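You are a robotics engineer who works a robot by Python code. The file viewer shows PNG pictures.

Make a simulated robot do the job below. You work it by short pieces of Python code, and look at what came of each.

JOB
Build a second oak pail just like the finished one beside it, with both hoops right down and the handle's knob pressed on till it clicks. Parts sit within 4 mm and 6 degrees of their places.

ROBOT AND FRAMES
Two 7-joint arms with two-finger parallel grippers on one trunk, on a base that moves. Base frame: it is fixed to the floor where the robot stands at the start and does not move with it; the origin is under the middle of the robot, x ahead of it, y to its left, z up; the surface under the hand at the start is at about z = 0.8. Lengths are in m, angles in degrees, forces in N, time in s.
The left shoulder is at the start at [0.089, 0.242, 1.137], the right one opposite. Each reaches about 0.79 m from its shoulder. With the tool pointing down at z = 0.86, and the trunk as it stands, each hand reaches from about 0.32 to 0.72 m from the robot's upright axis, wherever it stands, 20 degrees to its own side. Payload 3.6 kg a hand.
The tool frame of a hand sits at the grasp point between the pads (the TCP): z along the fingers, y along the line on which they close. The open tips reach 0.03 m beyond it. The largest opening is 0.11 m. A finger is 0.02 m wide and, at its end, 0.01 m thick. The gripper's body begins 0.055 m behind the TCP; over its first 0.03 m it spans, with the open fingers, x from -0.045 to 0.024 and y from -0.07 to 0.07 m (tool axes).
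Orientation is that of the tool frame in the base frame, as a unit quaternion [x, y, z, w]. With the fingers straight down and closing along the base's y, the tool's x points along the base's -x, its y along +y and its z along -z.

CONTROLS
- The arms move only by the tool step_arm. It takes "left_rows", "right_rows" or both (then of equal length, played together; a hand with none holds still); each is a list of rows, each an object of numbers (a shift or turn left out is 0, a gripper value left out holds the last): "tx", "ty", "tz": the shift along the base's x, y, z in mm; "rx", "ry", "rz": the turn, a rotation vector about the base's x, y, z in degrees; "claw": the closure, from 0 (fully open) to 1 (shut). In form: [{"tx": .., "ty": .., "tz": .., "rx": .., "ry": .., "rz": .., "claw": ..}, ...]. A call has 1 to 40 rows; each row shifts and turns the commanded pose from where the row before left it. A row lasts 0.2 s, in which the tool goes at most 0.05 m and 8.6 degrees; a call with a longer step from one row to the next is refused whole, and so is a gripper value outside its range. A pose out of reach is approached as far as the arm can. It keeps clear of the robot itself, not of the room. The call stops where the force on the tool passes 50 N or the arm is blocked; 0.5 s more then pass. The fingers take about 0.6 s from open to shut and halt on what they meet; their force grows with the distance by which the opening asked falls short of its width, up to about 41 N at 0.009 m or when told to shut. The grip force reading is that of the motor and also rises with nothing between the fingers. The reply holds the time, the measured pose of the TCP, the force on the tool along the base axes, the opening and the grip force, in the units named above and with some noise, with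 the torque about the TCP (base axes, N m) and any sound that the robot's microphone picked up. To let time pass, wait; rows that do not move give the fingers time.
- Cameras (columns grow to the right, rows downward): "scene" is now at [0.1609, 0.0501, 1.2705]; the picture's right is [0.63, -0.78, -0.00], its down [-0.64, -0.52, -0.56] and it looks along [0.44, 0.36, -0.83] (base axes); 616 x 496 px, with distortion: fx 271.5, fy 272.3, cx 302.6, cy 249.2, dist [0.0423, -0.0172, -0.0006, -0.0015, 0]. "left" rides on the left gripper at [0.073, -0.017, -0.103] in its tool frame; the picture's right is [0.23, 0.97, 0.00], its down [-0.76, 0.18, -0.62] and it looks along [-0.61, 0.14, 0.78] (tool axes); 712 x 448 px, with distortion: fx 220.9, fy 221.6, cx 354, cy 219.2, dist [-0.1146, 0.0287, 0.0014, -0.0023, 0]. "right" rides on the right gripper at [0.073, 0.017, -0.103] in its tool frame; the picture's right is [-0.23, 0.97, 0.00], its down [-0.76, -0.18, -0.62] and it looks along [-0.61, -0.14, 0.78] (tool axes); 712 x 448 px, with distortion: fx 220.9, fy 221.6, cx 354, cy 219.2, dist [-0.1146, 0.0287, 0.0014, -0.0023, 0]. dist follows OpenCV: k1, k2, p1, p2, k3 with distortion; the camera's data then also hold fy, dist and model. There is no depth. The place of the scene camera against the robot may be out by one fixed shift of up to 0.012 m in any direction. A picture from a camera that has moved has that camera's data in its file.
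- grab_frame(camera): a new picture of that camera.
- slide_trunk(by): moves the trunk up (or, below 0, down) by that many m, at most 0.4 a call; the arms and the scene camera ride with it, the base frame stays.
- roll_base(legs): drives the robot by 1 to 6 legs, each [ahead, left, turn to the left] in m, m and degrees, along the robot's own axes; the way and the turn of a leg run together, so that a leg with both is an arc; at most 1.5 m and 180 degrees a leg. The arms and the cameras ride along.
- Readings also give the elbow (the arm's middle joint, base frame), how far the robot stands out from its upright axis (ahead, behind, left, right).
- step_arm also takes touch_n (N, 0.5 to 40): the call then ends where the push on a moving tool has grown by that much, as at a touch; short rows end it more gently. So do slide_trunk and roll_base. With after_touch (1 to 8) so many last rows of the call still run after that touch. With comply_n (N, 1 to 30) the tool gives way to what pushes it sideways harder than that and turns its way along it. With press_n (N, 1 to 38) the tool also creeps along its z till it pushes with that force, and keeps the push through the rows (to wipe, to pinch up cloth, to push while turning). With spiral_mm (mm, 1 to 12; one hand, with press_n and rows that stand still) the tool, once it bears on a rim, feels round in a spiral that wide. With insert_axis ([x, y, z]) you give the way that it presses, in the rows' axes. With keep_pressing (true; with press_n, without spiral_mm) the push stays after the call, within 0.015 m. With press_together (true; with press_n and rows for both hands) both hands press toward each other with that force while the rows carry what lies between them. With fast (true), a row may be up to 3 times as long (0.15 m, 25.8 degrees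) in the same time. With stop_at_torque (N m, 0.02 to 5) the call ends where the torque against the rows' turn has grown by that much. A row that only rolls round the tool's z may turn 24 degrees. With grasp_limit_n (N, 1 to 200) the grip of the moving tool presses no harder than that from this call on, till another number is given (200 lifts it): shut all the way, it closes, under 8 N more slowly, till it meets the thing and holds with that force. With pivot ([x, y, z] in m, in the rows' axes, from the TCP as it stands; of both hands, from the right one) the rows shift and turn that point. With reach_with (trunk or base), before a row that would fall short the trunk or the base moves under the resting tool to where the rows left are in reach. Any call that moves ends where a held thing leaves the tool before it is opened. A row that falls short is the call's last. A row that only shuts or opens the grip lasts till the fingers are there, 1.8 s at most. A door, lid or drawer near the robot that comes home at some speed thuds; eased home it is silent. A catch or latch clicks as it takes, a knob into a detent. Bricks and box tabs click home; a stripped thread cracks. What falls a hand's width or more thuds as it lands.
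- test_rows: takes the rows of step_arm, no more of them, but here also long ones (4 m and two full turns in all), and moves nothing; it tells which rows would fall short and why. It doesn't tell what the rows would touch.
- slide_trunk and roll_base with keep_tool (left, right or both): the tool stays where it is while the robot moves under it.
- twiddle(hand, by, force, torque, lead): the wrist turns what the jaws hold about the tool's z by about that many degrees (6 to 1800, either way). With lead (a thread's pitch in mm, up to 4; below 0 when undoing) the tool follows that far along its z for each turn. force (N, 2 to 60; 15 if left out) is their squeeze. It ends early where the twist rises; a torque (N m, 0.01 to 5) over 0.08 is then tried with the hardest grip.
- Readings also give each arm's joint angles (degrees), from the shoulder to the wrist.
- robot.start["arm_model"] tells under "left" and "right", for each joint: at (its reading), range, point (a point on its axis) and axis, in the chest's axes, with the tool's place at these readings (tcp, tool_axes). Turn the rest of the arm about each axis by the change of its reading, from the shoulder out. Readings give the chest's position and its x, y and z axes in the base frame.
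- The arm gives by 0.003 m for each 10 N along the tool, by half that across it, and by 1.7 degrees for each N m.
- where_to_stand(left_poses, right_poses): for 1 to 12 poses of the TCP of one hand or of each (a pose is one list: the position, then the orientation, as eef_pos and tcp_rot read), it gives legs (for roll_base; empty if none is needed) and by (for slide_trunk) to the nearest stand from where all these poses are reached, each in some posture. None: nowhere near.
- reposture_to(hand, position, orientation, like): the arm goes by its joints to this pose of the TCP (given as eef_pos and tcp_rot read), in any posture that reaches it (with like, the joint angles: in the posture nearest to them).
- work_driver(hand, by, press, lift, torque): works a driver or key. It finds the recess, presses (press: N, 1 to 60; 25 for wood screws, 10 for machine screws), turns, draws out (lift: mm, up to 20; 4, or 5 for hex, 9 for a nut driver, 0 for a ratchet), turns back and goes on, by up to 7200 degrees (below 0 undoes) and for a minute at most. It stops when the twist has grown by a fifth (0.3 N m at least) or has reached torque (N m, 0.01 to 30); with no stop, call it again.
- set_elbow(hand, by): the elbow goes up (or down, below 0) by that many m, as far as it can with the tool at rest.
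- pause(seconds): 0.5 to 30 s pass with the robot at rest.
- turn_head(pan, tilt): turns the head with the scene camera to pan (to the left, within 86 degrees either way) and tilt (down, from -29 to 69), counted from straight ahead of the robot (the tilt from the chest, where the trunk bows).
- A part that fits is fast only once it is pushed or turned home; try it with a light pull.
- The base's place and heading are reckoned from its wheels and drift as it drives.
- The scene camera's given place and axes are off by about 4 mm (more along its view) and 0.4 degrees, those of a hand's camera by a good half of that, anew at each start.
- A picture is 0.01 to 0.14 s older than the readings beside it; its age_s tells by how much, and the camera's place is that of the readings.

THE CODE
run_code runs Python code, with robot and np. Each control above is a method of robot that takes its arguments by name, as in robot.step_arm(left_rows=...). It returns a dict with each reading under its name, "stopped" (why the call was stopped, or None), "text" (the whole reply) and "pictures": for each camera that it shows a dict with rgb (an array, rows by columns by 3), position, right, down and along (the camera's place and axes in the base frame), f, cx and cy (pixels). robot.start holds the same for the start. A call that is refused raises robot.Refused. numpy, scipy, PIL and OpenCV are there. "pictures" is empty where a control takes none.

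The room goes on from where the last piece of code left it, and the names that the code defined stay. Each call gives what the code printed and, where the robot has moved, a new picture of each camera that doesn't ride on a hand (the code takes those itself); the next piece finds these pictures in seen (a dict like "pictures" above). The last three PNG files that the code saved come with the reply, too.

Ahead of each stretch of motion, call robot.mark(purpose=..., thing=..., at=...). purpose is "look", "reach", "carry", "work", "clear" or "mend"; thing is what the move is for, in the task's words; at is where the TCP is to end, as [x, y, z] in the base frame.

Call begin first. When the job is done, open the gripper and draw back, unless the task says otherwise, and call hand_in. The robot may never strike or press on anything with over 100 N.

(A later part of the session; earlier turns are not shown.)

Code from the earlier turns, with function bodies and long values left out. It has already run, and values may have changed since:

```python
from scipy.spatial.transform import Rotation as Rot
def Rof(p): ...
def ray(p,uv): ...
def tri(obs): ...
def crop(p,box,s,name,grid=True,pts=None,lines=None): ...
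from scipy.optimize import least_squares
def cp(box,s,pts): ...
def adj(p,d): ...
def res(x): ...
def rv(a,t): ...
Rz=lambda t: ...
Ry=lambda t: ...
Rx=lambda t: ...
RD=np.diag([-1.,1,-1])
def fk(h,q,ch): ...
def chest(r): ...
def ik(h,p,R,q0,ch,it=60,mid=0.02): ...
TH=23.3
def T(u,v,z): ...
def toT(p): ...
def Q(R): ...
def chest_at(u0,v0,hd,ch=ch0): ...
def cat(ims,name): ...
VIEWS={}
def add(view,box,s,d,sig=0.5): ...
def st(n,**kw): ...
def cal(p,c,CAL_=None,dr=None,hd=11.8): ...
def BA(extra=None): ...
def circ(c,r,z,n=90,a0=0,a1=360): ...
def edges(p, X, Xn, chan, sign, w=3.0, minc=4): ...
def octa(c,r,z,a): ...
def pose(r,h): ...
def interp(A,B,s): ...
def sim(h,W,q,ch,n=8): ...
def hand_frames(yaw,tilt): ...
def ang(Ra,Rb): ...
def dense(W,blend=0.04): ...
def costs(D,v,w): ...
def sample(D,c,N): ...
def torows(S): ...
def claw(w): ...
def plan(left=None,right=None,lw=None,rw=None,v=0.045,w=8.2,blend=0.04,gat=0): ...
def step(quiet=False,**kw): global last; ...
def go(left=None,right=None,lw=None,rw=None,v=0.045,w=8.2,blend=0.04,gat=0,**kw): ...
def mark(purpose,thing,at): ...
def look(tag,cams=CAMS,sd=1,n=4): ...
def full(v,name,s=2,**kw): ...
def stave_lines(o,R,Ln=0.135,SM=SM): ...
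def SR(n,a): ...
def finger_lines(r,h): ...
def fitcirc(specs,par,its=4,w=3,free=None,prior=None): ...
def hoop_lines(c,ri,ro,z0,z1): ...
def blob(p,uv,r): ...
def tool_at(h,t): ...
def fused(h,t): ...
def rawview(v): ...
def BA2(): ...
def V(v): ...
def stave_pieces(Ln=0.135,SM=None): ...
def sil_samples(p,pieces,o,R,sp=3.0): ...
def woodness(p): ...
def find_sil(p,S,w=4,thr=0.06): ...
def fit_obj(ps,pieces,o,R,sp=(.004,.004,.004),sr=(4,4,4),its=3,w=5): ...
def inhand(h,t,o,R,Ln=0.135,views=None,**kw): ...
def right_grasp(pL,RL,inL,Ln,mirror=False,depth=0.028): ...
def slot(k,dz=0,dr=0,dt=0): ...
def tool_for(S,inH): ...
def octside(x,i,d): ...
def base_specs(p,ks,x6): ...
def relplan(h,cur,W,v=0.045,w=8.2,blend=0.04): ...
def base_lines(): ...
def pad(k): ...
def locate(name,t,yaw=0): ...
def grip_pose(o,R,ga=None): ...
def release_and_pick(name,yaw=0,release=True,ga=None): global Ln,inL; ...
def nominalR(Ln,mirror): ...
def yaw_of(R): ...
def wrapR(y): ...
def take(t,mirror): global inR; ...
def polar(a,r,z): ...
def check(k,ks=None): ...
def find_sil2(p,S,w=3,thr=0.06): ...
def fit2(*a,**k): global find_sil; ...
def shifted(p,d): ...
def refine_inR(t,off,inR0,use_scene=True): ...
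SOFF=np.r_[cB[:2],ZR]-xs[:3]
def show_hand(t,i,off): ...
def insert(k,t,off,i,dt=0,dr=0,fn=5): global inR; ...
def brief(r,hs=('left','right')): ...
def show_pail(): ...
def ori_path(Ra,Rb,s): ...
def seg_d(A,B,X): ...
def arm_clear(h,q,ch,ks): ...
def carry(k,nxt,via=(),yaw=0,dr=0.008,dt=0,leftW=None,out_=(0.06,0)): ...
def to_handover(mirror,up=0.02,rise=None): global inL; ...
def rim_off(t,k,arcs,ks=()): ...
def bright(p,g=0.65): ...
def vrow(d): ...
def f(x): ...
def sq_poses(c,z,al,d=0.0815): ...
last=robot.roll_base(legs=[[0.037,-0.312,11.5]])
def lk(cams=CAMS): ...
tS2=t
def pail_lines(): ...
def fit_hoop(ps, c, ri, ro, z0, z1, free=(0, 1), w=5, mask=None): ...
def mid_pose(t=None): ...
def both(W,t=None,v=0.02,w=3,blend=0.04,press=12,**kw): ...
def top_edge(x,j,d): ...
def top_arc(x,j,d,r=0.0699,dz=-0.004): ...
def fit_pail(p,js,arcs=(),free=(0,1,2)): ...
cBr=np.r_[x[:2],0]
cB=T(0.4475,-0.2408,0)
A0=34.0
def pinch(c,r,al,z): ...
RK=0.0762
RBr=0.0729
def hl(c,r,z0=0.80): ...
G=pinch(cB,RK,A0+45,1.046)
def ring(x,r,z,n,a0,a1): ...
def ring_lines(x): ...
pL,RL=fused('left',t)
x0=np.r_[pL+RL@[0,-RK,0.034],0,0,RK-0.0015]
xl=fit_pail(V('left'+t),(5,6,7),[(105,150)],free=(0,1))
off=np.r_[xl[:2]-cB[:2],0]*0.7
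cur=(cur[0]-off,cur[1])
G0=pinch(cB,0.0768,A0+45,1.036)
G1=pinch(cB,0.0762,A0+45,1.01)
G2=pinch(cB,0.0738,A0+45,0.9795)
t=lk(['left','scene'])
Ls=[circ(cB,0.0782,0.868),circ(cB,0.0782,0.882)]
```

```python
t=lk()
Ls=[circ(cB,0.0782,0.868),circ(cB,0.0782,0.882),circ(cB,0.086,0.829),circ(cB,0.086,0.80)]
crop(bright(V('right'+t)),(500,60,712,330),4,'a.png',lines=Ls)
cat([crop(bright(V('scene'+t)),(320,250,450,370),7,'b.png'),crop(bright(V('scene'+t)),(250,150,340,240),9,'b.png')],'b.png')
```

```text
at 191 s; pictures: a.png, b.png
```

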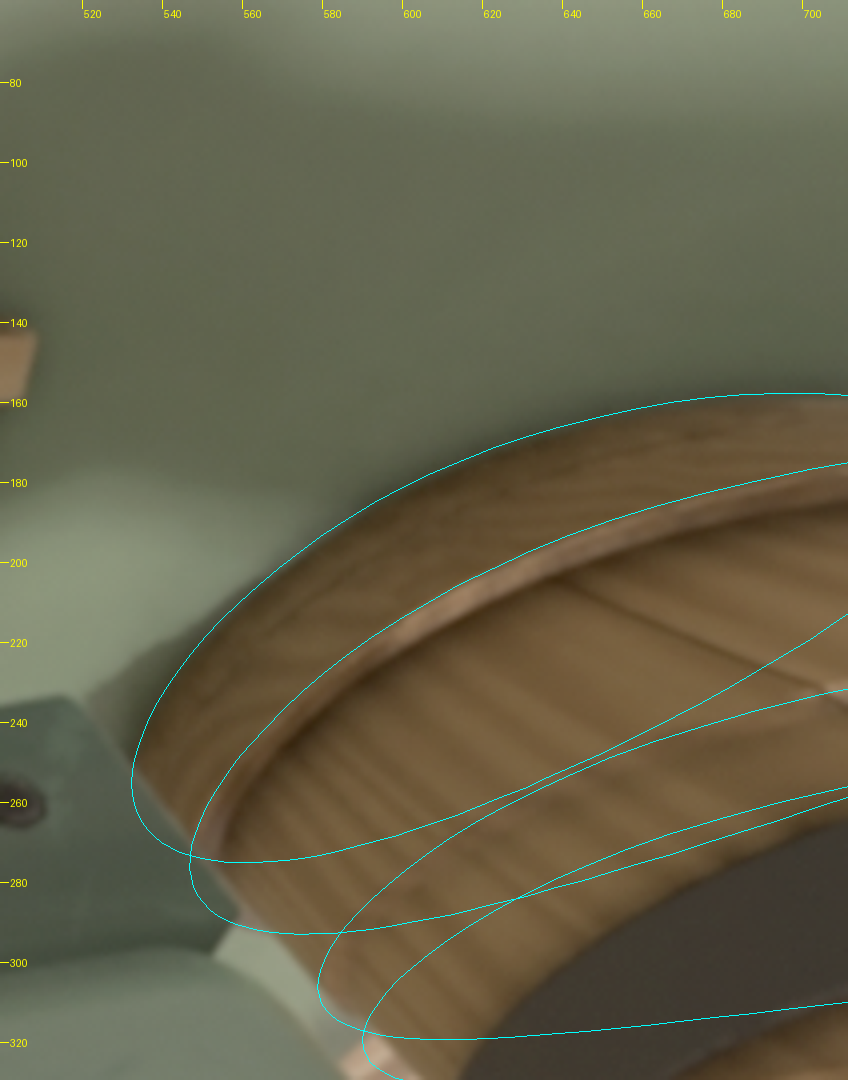

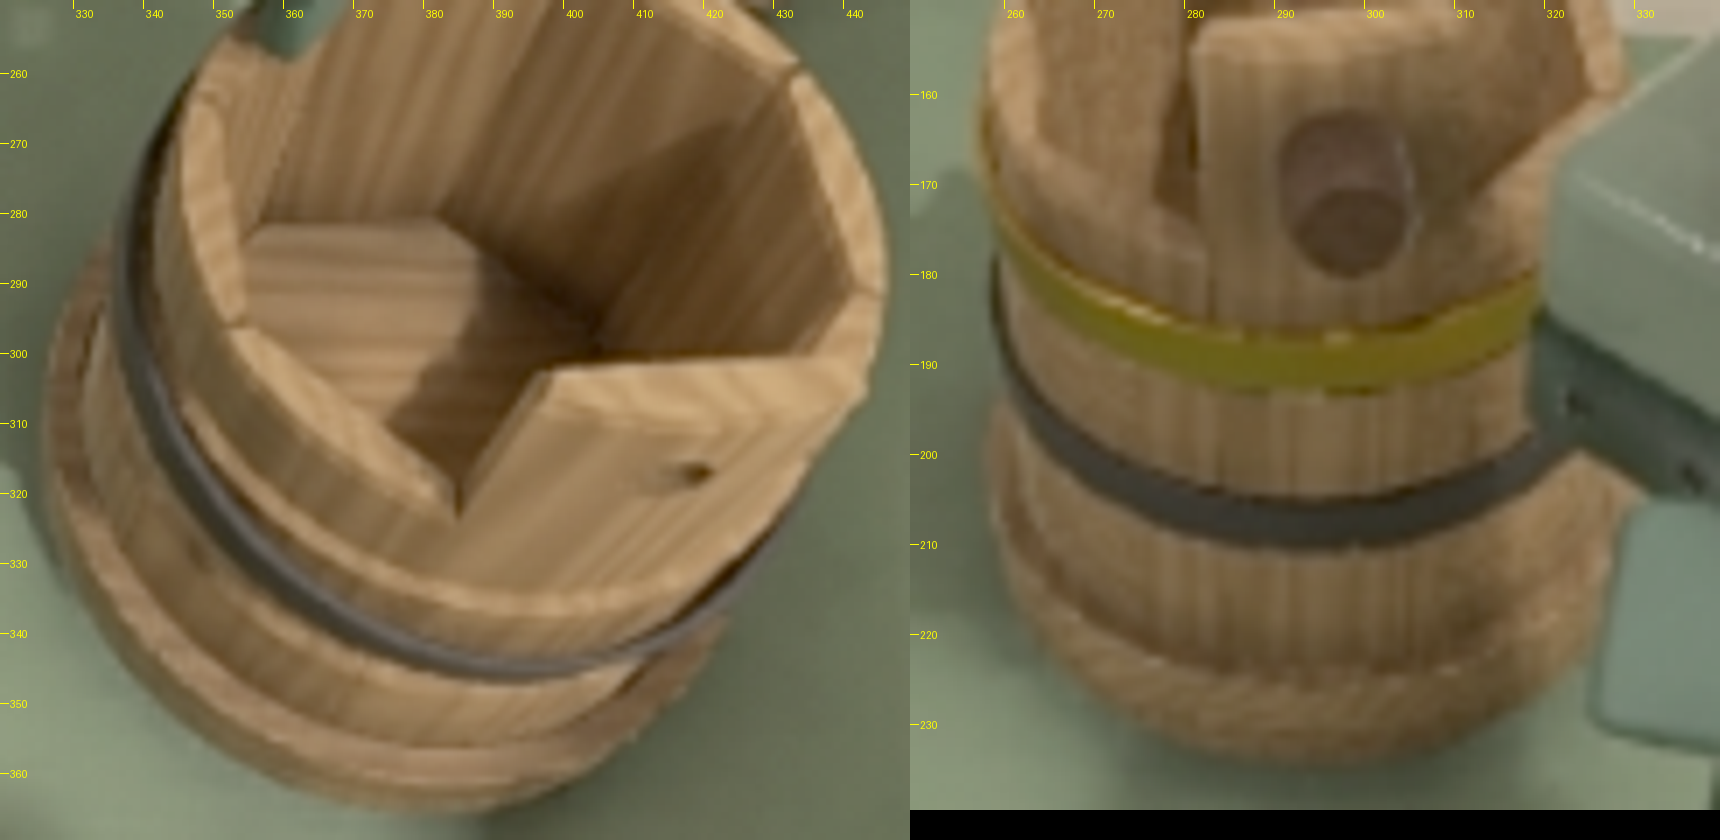

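```python
def ring_fit(obs,x0,ro):
    def f(x):
        R=Rot.from_rotvec([x[3],x[4],0]).as_matrix(); n=R[:,2]; r=[]
        for p,uv,rr,z in obs:
            d=ray(p,uv); P=ring(x,rr,z,720,0,360)-p['position']; P/=np.linalg.norm(P,axis=1,keepdims=True)
            for di in d:
                k=np.argmax(P@di); tn=P[(k+1)%719]-P[k-1 if k else -2]; nn=np.cross(tn,P[k]); r.append(di@nn/np.linalg.norm(nn)*250)
        return np.r_[r,(x[:2]-cB[:2])/0.001]
    s=least_squares(f,x0,x_scale=[.001,.001,.001,.01,.01],diff_step=1e-4); x=s.x
    n=Rot.from_rotvec([x[3],x[4],0]).as_matrix()[:,2]
    print('centre',toT(x[:3]),'tilt',np.degrees(np.arccos(n[2])).round(1),'high side k',((np.degrees(np.arctan2(-n[1],-n[0]))-A0)%360/45).round(2),s.fun.round(1)); return x
xk=ring_fit([(V('right'+t),cp((500,60),4,[(848,818),(700,878),(580,950),(500,1010),(460,1078)]),0.0782,0),(shifted(V('scene'+t),SOFF),cp((320,250),7,[(135,190),(125,300),(180,455),(300,585),(430,650),(540,664),(680,620),(770,535)]),0.0767,0.014),(V('left'+t),cp((80,0),3,[(470,79),(540,82),(640,118),(730,185)]),0.0767,0.014)],np.r_[cB[:2],0.885,0.08,0.01],0.0782)
crop(bright(V('right'+t)),(520,150,712,448),3,'a.png',lines=[ring(xk,0.0782,0,200,0,360),ring(xk,0.0782,0.014,200,0,360)])
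```

```text
centre [ 0.447  -0.2427  0.8849] tilt 4.2 high side k 7.64 [-2.7 -0.9  1.8  3.5  4.  -0.8 -0.2  0.7  0.6  0.3  0.5  1.8  2.5 -2.9
 -1.4  1.1  2.6  0.3 -2. ]
at 191 s; pictures: a.png
```

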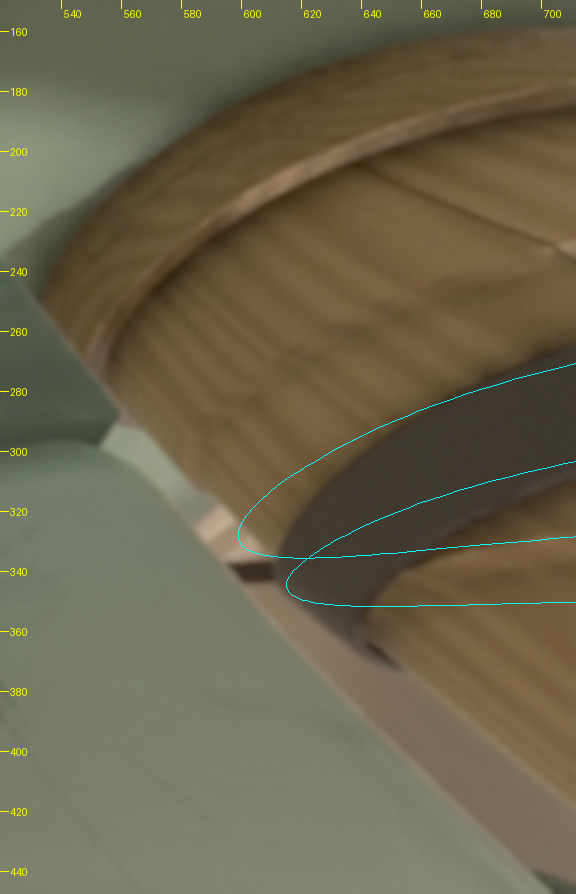

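```python
def on_cyl(p,uv,r,c=None):
    c=cB if c is None else c
    d=ray(p,uv); o=p['position']-np.r_[c[:2],0]; out=[]
    for di in d:
        a=di[:2]@di[:2]; b=2*o[:2]@di[:2]; cc=o[:2]@o[:2]-r*r; D=max(b*b-4*a*cc,0); s=(-b-np.sqrt(D))/(2*a); X=o+s*di
        out.append((round((np.degrees(np.arctan2(X[1],X[0]))-A0)%360/45,2),round(X[2],4)))
    return np.array(out)
print(on_cyl(V('right'+t),cp((500,60),4,[(848,818),(700,878),(580,950),(500,1010),(460,1078)]),0.0782))
print('ledge',on_cyl(V('right'+t),cp((500,60),4,[(840,690)])+cp((520,150),3,[(350,338),(250,385),(200,425)]),0.075))
print(on_cyl(shifted(V('scene'+t),SOFF),cp((320,250),7,[(190,70),(135,190),(125,300),(180,455),(300,585),(430,650),(540,664),(680,620),(770,535)]),0.0767)-[0,0.014])
def ring_fit(obs,x0):
    def f(y):
        x=x0+y*[.001,.001,.001,.01,.01]; r=[]
        for p,uv,rr,z in obs:
            d=ray(p,uv); P=ring(x,rr,z,1440,0,360)-p['position']; P/=np.linalg.norm(P,axis=1,keepdims=True)
            for di in d:
                k=np.argmax(P@di); tn=P[(k+1)%1439]-P[k-1 if k else -2]; nn=np.cross(tn,P[k]); r.append(di@nn/np.linalg.norm(nn)*250)
        return np.r_[r,(x[:2]-cB[:2])/0.001]
    s=least_squares(f,np.zeros(5)); x=x0+s.x*[.001,.001,.001,.01,.01]
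    n=Rot.from_rotvec([x[3],x[4],0]).as_matrix()[:,2]
    print('centre',toT(x[:3]),'tilt',np.degrees(np.arccos(n[2])).round(1),'high side k',((np.degrees(np.arctan2(-n[1],-n[0]))-A0)%360/45).round(2),s.fun.round(1)); return x
xk=ring_fit([(V('right'+t),cp((500,60),4,[(848,818),(700,878),(580,950),(500,1010),(460,1078)]),0.0782,0),(shifted(V('scene'+t),SOFF),cp((320,250),7,[(135,190),(125,300),(180,455),(300,585),(430,650),(540,664),(680,620),(770,535)]),0.0767,0.014),(V('left'+t),cp((80,0),3,[(470,79),(540,82),(640,118),(730,185)]),0.0767,0.014)],np.r_[cB[:2],0.887,0.12,0.0])
```

```text
[[6.76   0.886 ]
 [7.03   0.8889]
 [7.35   0.8926]
 [7.66   0.8952]
 [0.01   0.8998]]
ledge [[6.46   0.8665]
 [7.1    0.8705]
 [7.54   0.8679]
 [7.95   0.8662]]
[[2.1    0.9917]
 [1.81   0.9185]
 [2.02   0.8924]
 [2.59   0.8872]
 [3.16   0.8819]
 [3.62   0.8781]
 [3.99   0.8771]
 [4.41   0.8892]
 [4.39   0.9394]]
centre [ 0.4473 -0.2399  0.8889] tilt 10.4 high side k 1.04 [-0.  -0.   0.1 -0.5  0.5 -0.8 -1.5 -1.3 -0.8 -0.3  0.3  1.4  1.1 -1.6
 -0.2  1.2  1.3 -0.6  0.7]
at 191 s; pictures: none, as the robot has not moved
```

```python
aP=A0+45*1.8
H=pinch(cB,0.062,aP,0.985); pL,RL=pose(last,'left')
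mark('reach','black hoop',H[0])
go([pinch(cB,0.068,A0+45*1.4,0.987),H],v=0.015,w=7)
t=lk(['left','scene'])
xl=fit_pail(V('left'+t),(2,3,5,6,7),[(130,175)],free=(0,1))
Ls=[L+np.r_[xl[:2]-cB[:2],0] for L in pail_lines()]+finger_lines(last,'left')
crop(bright(V('left'+t)),(180,20,420,280),4,'b.png',lines=Ls)
```

```text
t 193.0 stopped:  []
  left T [ 0.4454 -0.178   0.9846] F [0.5, 0.2, 0.7] M [0.01, 0.0, -0.01] w 0.0222 0.0 q [121, 8, -102, 109, 133, -90, 125]
  right T [ 0.7348 -0.3601  0.871 ] F [-0.2, -0.6, 0.1] M [-0.02, 0.02, 0.02] w 0.0255 0.0 q [94, 16, -92, 39, 119, -99, -41]
  err left [-0.5  0.7 -0.4] [ 0.14 -0.09  0.07]
[ 0.4467 -0.2422  0.    ] [34.  0.] 0.78 80
at 193 s; pictures: scene, b.png
```

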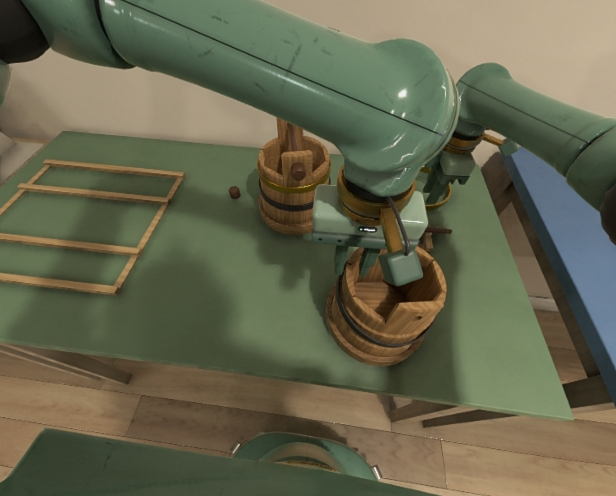

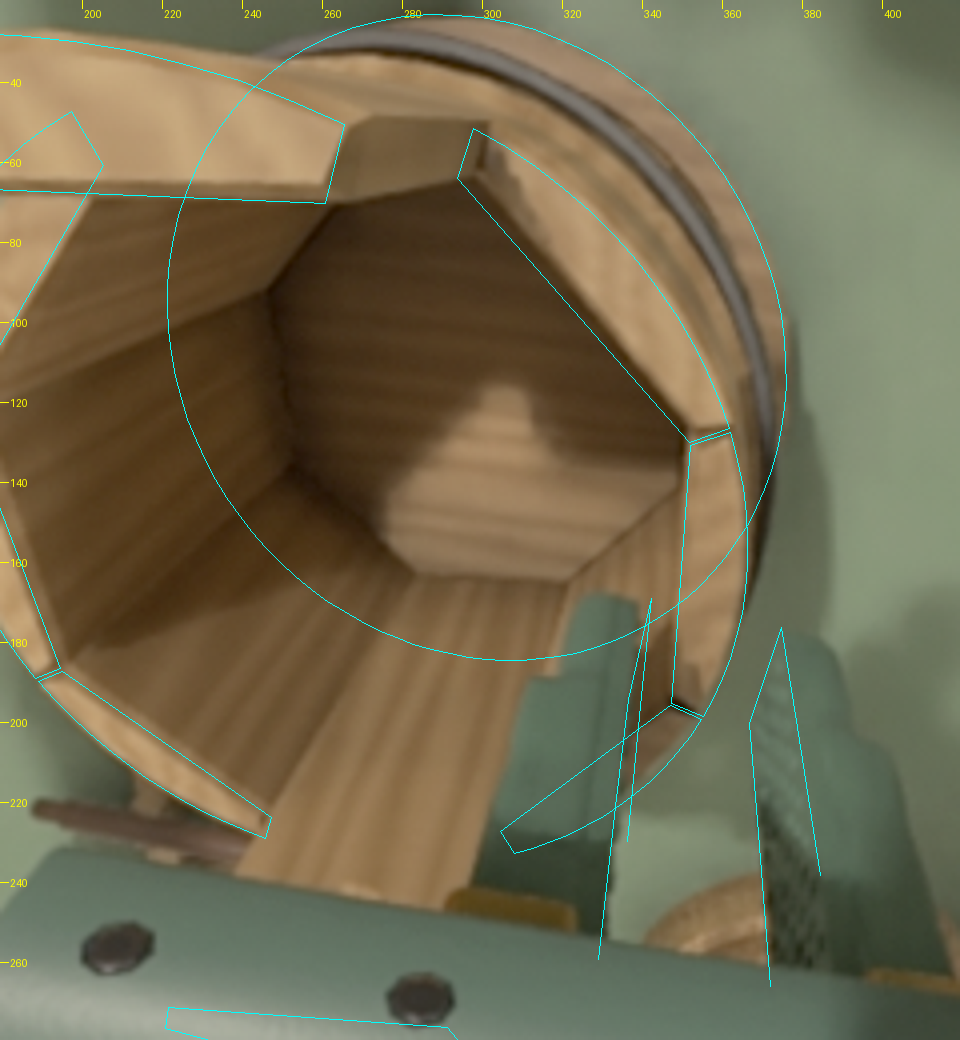

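```python
off=T(-0.0008,-0.0008,0); cur=fused('left',t); cur=(cur[0]-off,cur[1])
W=[pinch(cB,0.0620,aP,0.975),pinch(cB,0.0618,aP,0.945),pinch(cB,0.0634,aP,0.937),pinch(cB,0.0636,aP,0.909)]
mark('work','black hoop',W[-1][0])
step(left_rows=relplan('left',cur,W,v=0.004,blend=0.002),touch_n=9)
t=lk()
Ls=[circ(cB,0.0782,0.868,200),circ(cB,0.0782,0.882,200)]
cat([crop(bright(V('right'+t)),(520,150,712,448),3,'b.png',lines=Ls),crop(bright(shifted(V('scene'+t),SOFF)),(310,220,470,380),5,'b.png',lines=Ls)],'b.png')
crop(bright(V('left'+t)),(180,0,420,280),3,'c.png')
```

```text
t 197.8 stopped: stopped in row 20 (left hand): the force on the tool changed by as much as was asked; the  []
  left T [ 0.4459 -0.1786  0.9126] F [-0.3, 1.3, 2.2] M [0.04, 0.03, -0.02] w 0.0224 0.5 q [113, 6, -108, 108, 121, -84, 125]
  right T [ 0.7348 -0.3601  0.8711] F [-0.7, -0.4, 0.2] M [0.0, 0.03, -0.01] w 0.0255 0.0 q [94, 16, -92, 39, 119, -99, -41]
at 198 s; pictures: scene, b.png, c.png
```

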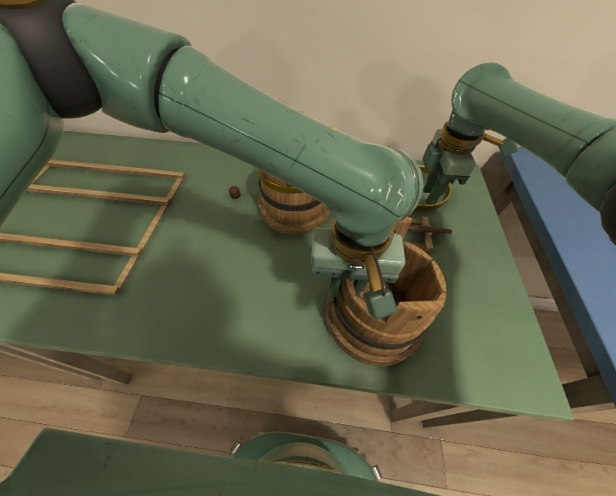

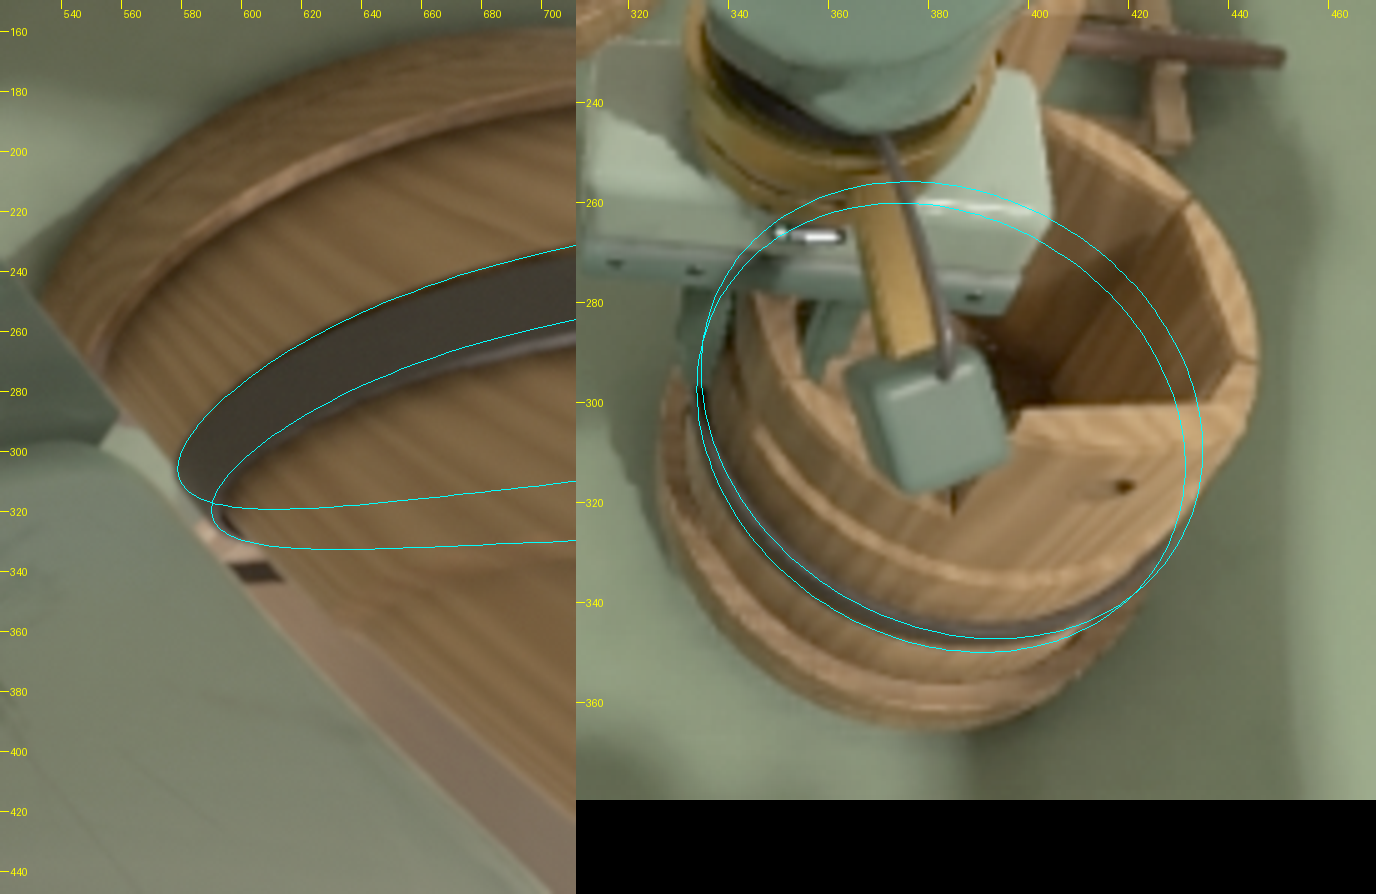

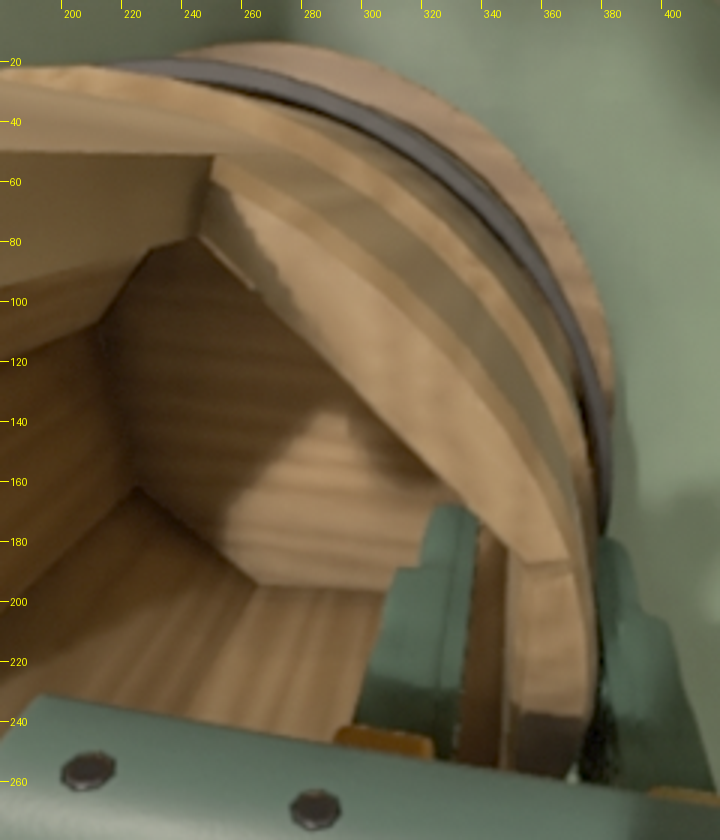

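```python
ch2=chest(last); eH=Rz(A0)@[1,0,0.]; eS=Rz(A0)@[0,1.,0]; ZH=0.812+0.163
cN=tri([(V('left50'),(544.5,235.5)) if 'left50' in VIEWS and False else (V('left'+tS2),(544.5,236.5)),(shifted(V('scene'+tS2),SOFF),(234.3,191.7))]); print('knob',toT(cN[0]),cN[1]); cN=cN[0]
def knob_tool(c,h,e,b=45,d=0.021):
    z=h*np.cos(np.radians(b))+e*np.sin(np.radians(b)); x=h*np.sin(np.radians(b))-e*np.cos(np.radians(b))
    return c-d*z,np.c_[x,np.cross(z,x),z]
kp=np.r_[cB[:2],ZH]-eH*0.082
for az in [-20,-45]:
    Gk=knob_tool(np.r_[cN[:2],0.813],np.array([0,0,-1.]),Rz(TH+az)@[1,0,0.])
    o=sim('left',[pose(last,'left'),(T(0.5,0.0,1.04),pose(last,'left')[1]),Gk],last['left_joint angles'],ch2); print(az,o[-1])
for du,dv in [(-0.14,0),(-0.14,-0.08),(-0.18,-0.08)]:
    ch=(ch2[0]+T(du,dv,0),ch2[1])
    for el in [0,25,50]:
        e=-eS*np.cos(np.radians(el))+np.array([0,0,-1.])*np.sin(np.radians(el))
        Pk=knob_tool(kp-eH*0.03,eH,e)
        o2=sim('left',[(Gk[0]+T(du,dv,0),Gk[1]),Pk,knob_tool(kp,eH,e)],o[-1][0],ch); print(du,dv,el,o2[0],'wrist rel',(toT(Pk[0]-0.19*Pk[1][:,2])-[0.065+du,-0.152+dv,0]).round(2))
    for s in [0.083,0.0]:
        q=ik('right',np.r_[cB[:2],ZH+0.02]+eH*s,Rz(A0)@RD,[110,30,-100,80,125,-100,70],ch,it=200); print('   right',s,q[0].round(),round(q[1],4))
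```

```text
knob [0.7179 0.0992 0.8098] [0.4, 0.4]
-20 ([76, 50, -86, 90, 57, -40, 49], np.float64(0.0), 28, [0.35, 0.31, 1.05])
-45 ([70, 49, -74, 77, 105, -43, -19], np.float64(0.0), 28, [0.35, 0.31, 1.03])
-0.14 0 0 ([53, 13, -90, 127, -14, -86, 7], np.float64(0.0), 14, [0.22, 0.13, 0.91]) wrist rel [0.24 0.01 0.98]
-0.14 0 25 ([71, 8, -92, 130, 27, -113, 5], np.float64(0.0), 12, [0.28, 0.1, 0.98]) wrist rel [ 0.24 -0.    1.04]
-0.14 0 50 ([94, -1, -96, 125, 70, -127, 14], np.float64(0.0), 15, [0.32, 0.05, 1.1]) wrist rel [ 0.25 -0.04  1.09]
   right 0.083 [ 111.   12.  -98.   62.  136. -108.   74.] 0.0001
   right 0.0 [ 115.   24. -101.   91.  134. -102.   87.] 0.0
-0.14 -0.08 0 ([48, 30, -85, 138, -19, -77, 3], np.float64(0.0), 6, [0.18, 0.14, 0.91]) wrist rel [0.24 0.09 0.98]
-0.14 -0.08 25 ([67, 24, -90, 143, 23, -107, -1], np.float64(0.0), 1, [0.26, 0.11, 0.97]) wrist rel [0.24 0.08 1.04]
-0.14 -0.08 50 ([90, 14, -95, 139, 67, -129, 11], np.float64(0.0), 5, [0.32, 0.06, 1.08]) wrist rel [0.25 0.04 1.09]
   right 0.083 [ 109.   -3.  -96.   47.  136. -110.   75.] 0.0001
   right 0.0 [ 114.   10. -100.   81.  136. -103.   91.] 0.0
-0.18 -0.08 0 ([51, 30, -81, 133, -16, -71, 3], np.float64(0.0), 11, [0.16, 0.14, 0.92]) wrist rel [0.28 0.09 0.98]
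-0.18 -0.08 25 ([71, 27, -88, 137, 22, -96, -4], np.float64(0.0), 7, [0.23, 0.12, 1.0]) wrist rel [0.28 0.08 1.04]
-0.18 -0.08 50 ([92, 17, -94, 134, 60, -116, -1], np.float64(0.0), 10, [0.27, 0.08, 1.09]) wrist rel [0.29 0.04 1.09]
   right 0.083 [ 104.  -22.  -38.    6.   79. -118.   55.] 0.0085
   right 0.0 [ 112.    6.  -99.   68.  136. -106.   84.] 0.0
at 198 s; pictures: none, as the robot has not moved
```

```python
t=lk()
full('scene'+t,'a.png'); full('right'+t,'b.png'); full('left'+t,'c.png')
print(t, toT(cB), toT(cBr), RBr, toT(cN))
```

```text
62 [ 0.4475 -0.2408  0.    ] [ 0.8074 -0.354   0.    ] 0.0729 [0.7179 0.0992 0.8098]
at 198 s; pictures: a.png, b.png, c.png
```

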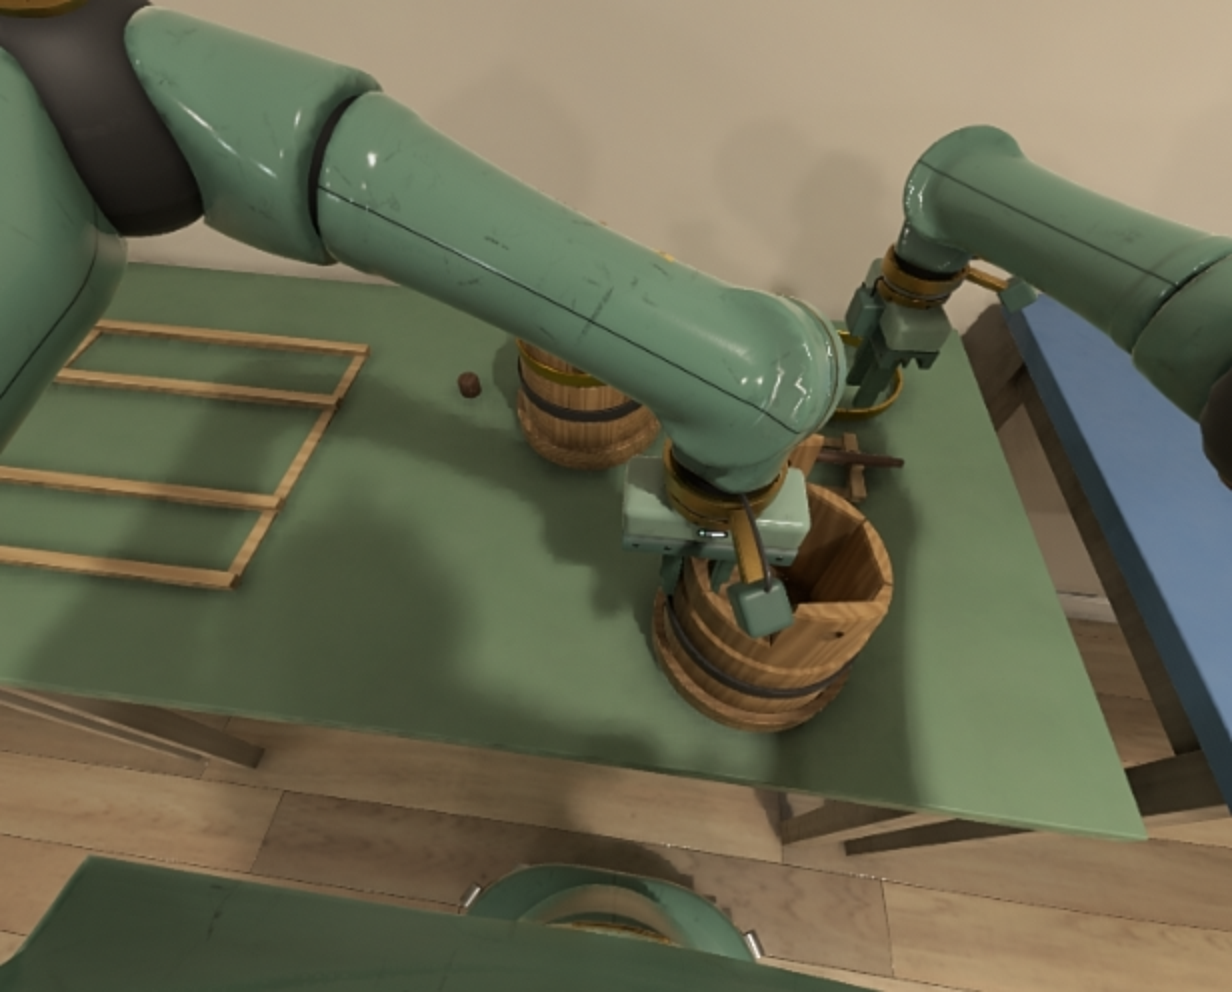

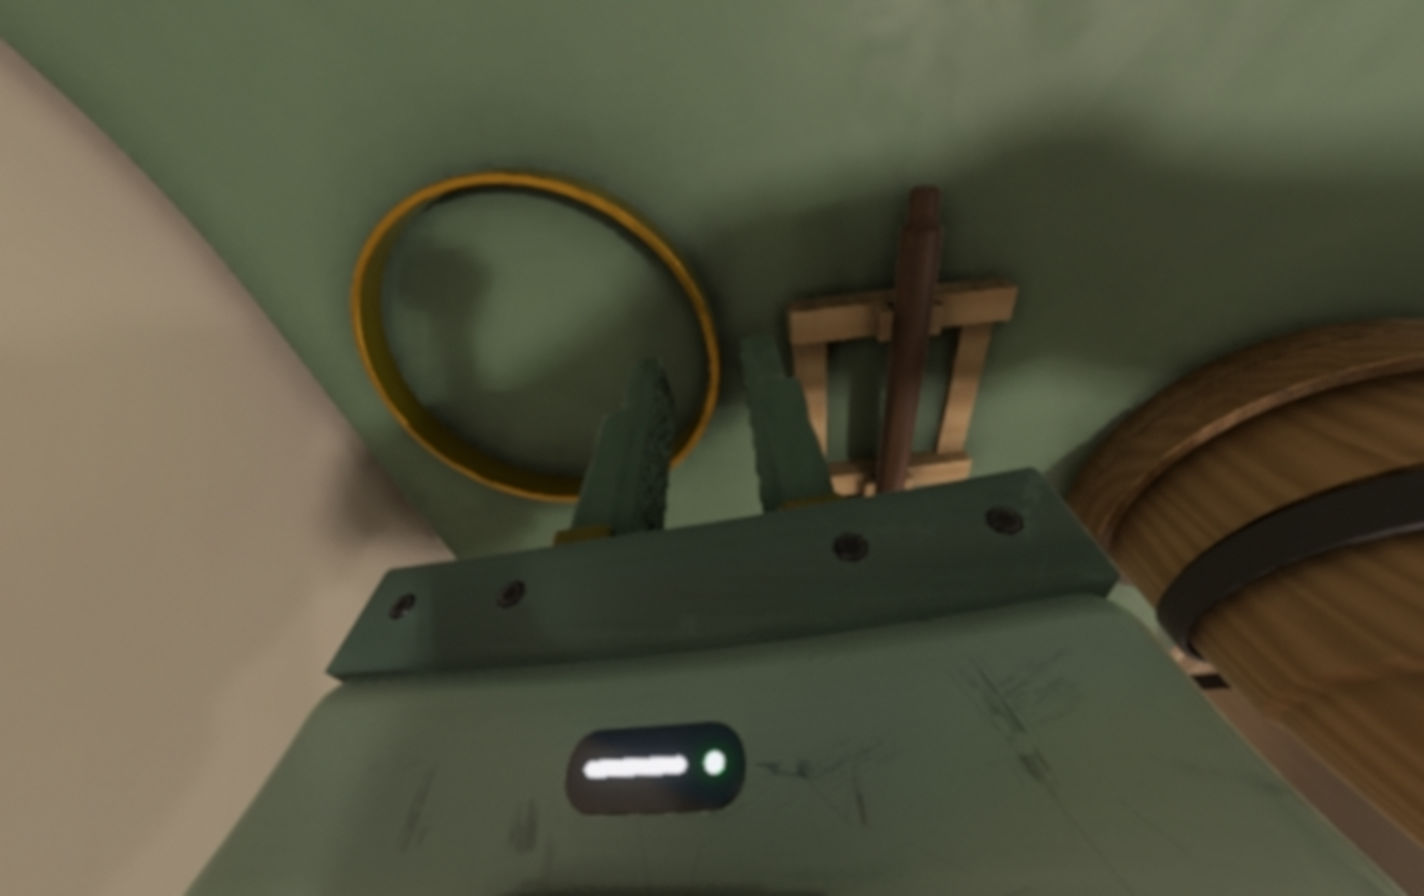

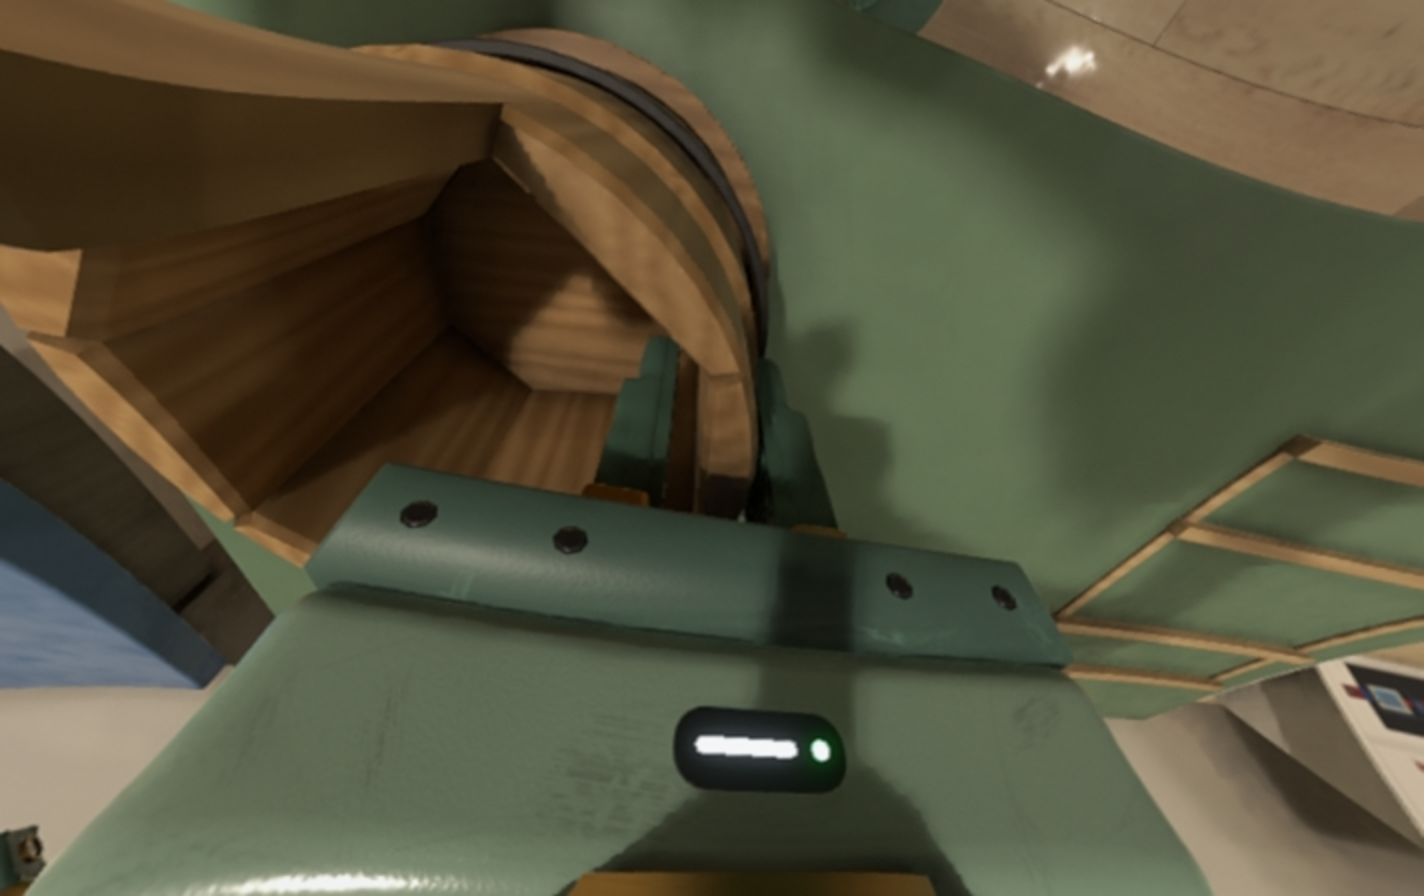

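```python
pL,RL=pose(last,'left')
pS=T(0.49,-0.04,1.05)
mark('clear','lower hoop',pS)
up=pL+[0,0,0.125]
go(left=[(up,RL),(pS,RL)],v=0.04,blend=0.03)
pg,Rg=pinch(cBr,RBr+0.0004,TH+185,0.834)
mark('reach','upper hoop',pg)
go(right=[(pg,Rg)],v=0.016)
print(toT(pg))
```

```text
t 199.8 stopped:  []
  left T [ 0.4895 -0.0405  1.0476] F [-0.4, 0.8, -0.3] M [-0.01, 0.02, 0.04] w 0.0221 0.0 q [128, 33, -102, 115, 144, -101, 111]
  right T [ 0.7348 -0.3604  0.8712] F [0.3, 0.9, 0.0] M [-0.02, -0.02, -0.01] w 0.0255 0.1 q [94, 16, -92, 39, 119, -100, -41]
  err left [-0.3 -0.7 -2.4] [-0.36  0.04  0.  ]
t 201.0 stopped:  []
  left T [ 0.4899 -0.0394  1.0473] F [0.1, 0.2, 0.1] M [-0.02, -0.01, -0.01] w 0.0221 0.1 q [128, 33, -102, 114, 144, -101, 111]
  right T [ 0.7347 -0.3609  0.8341] F [-0.3, 0.1, 0.7] M [0.03, -0.03, -0.02] w 0.0255 0.1 q [90, 14, -91, 34, 116, -95, -45]
  err right [ 0.5 -0.4  0.1] [-0.06 -0.1   0.11]
[ 0.7343 -0.3604  0.834 ]
at 201 s; pictures: scene
```

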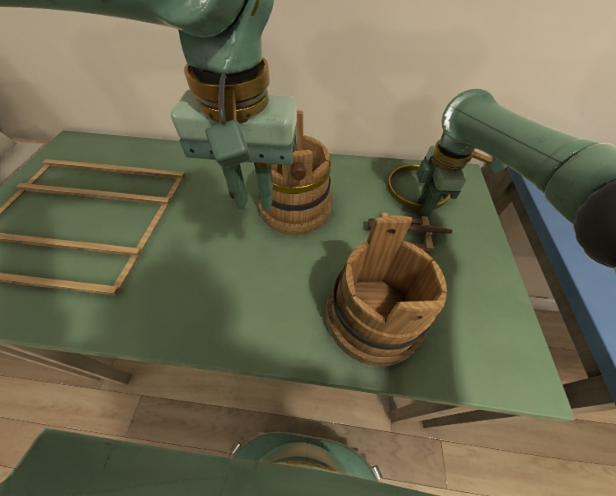

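```python
step(right_rows=[{'claw':1.0}],grasp_limit_n=200)
t=lk()
tBr=t
p=V('right'+t)
crop(p,(140,50,440,290),4,'a.png',lines=hl(cBr,RBr))
crop(V('left'+t),(0,0,400,300),3,'b.png',lines=pail_lines())
crop(shifted(V('scene'+t),SOFF),(300,140,480,380),5,'c.png',lines=pail_lines()+hl(cBr,RBr))
```

```text
t 201.9 stopped:  ['left_mean force: [0.05, -0.24, 0.11]', 'right_mean force: [0.07, -0.26, -0.09]']
  left T [ 0.4898 -0.0395  1.0473] F [-0.9, -0.3, -0.7] M [-0.02, 0.0, -0.02] w 0.0221 0.1 q [128, 33, -102, 114, 144, -101, 111]
  right T [ 0.7343 -0.3613  0.8343] F [-0.1, -0.5, -0.3] M [0.02, -0.03, -0.1] w 0.0033 41.0 q [90, 14, -91, 35, 116, -95, -44]
at 202 s; pictures: scene, a.png, b.png, c.png
```

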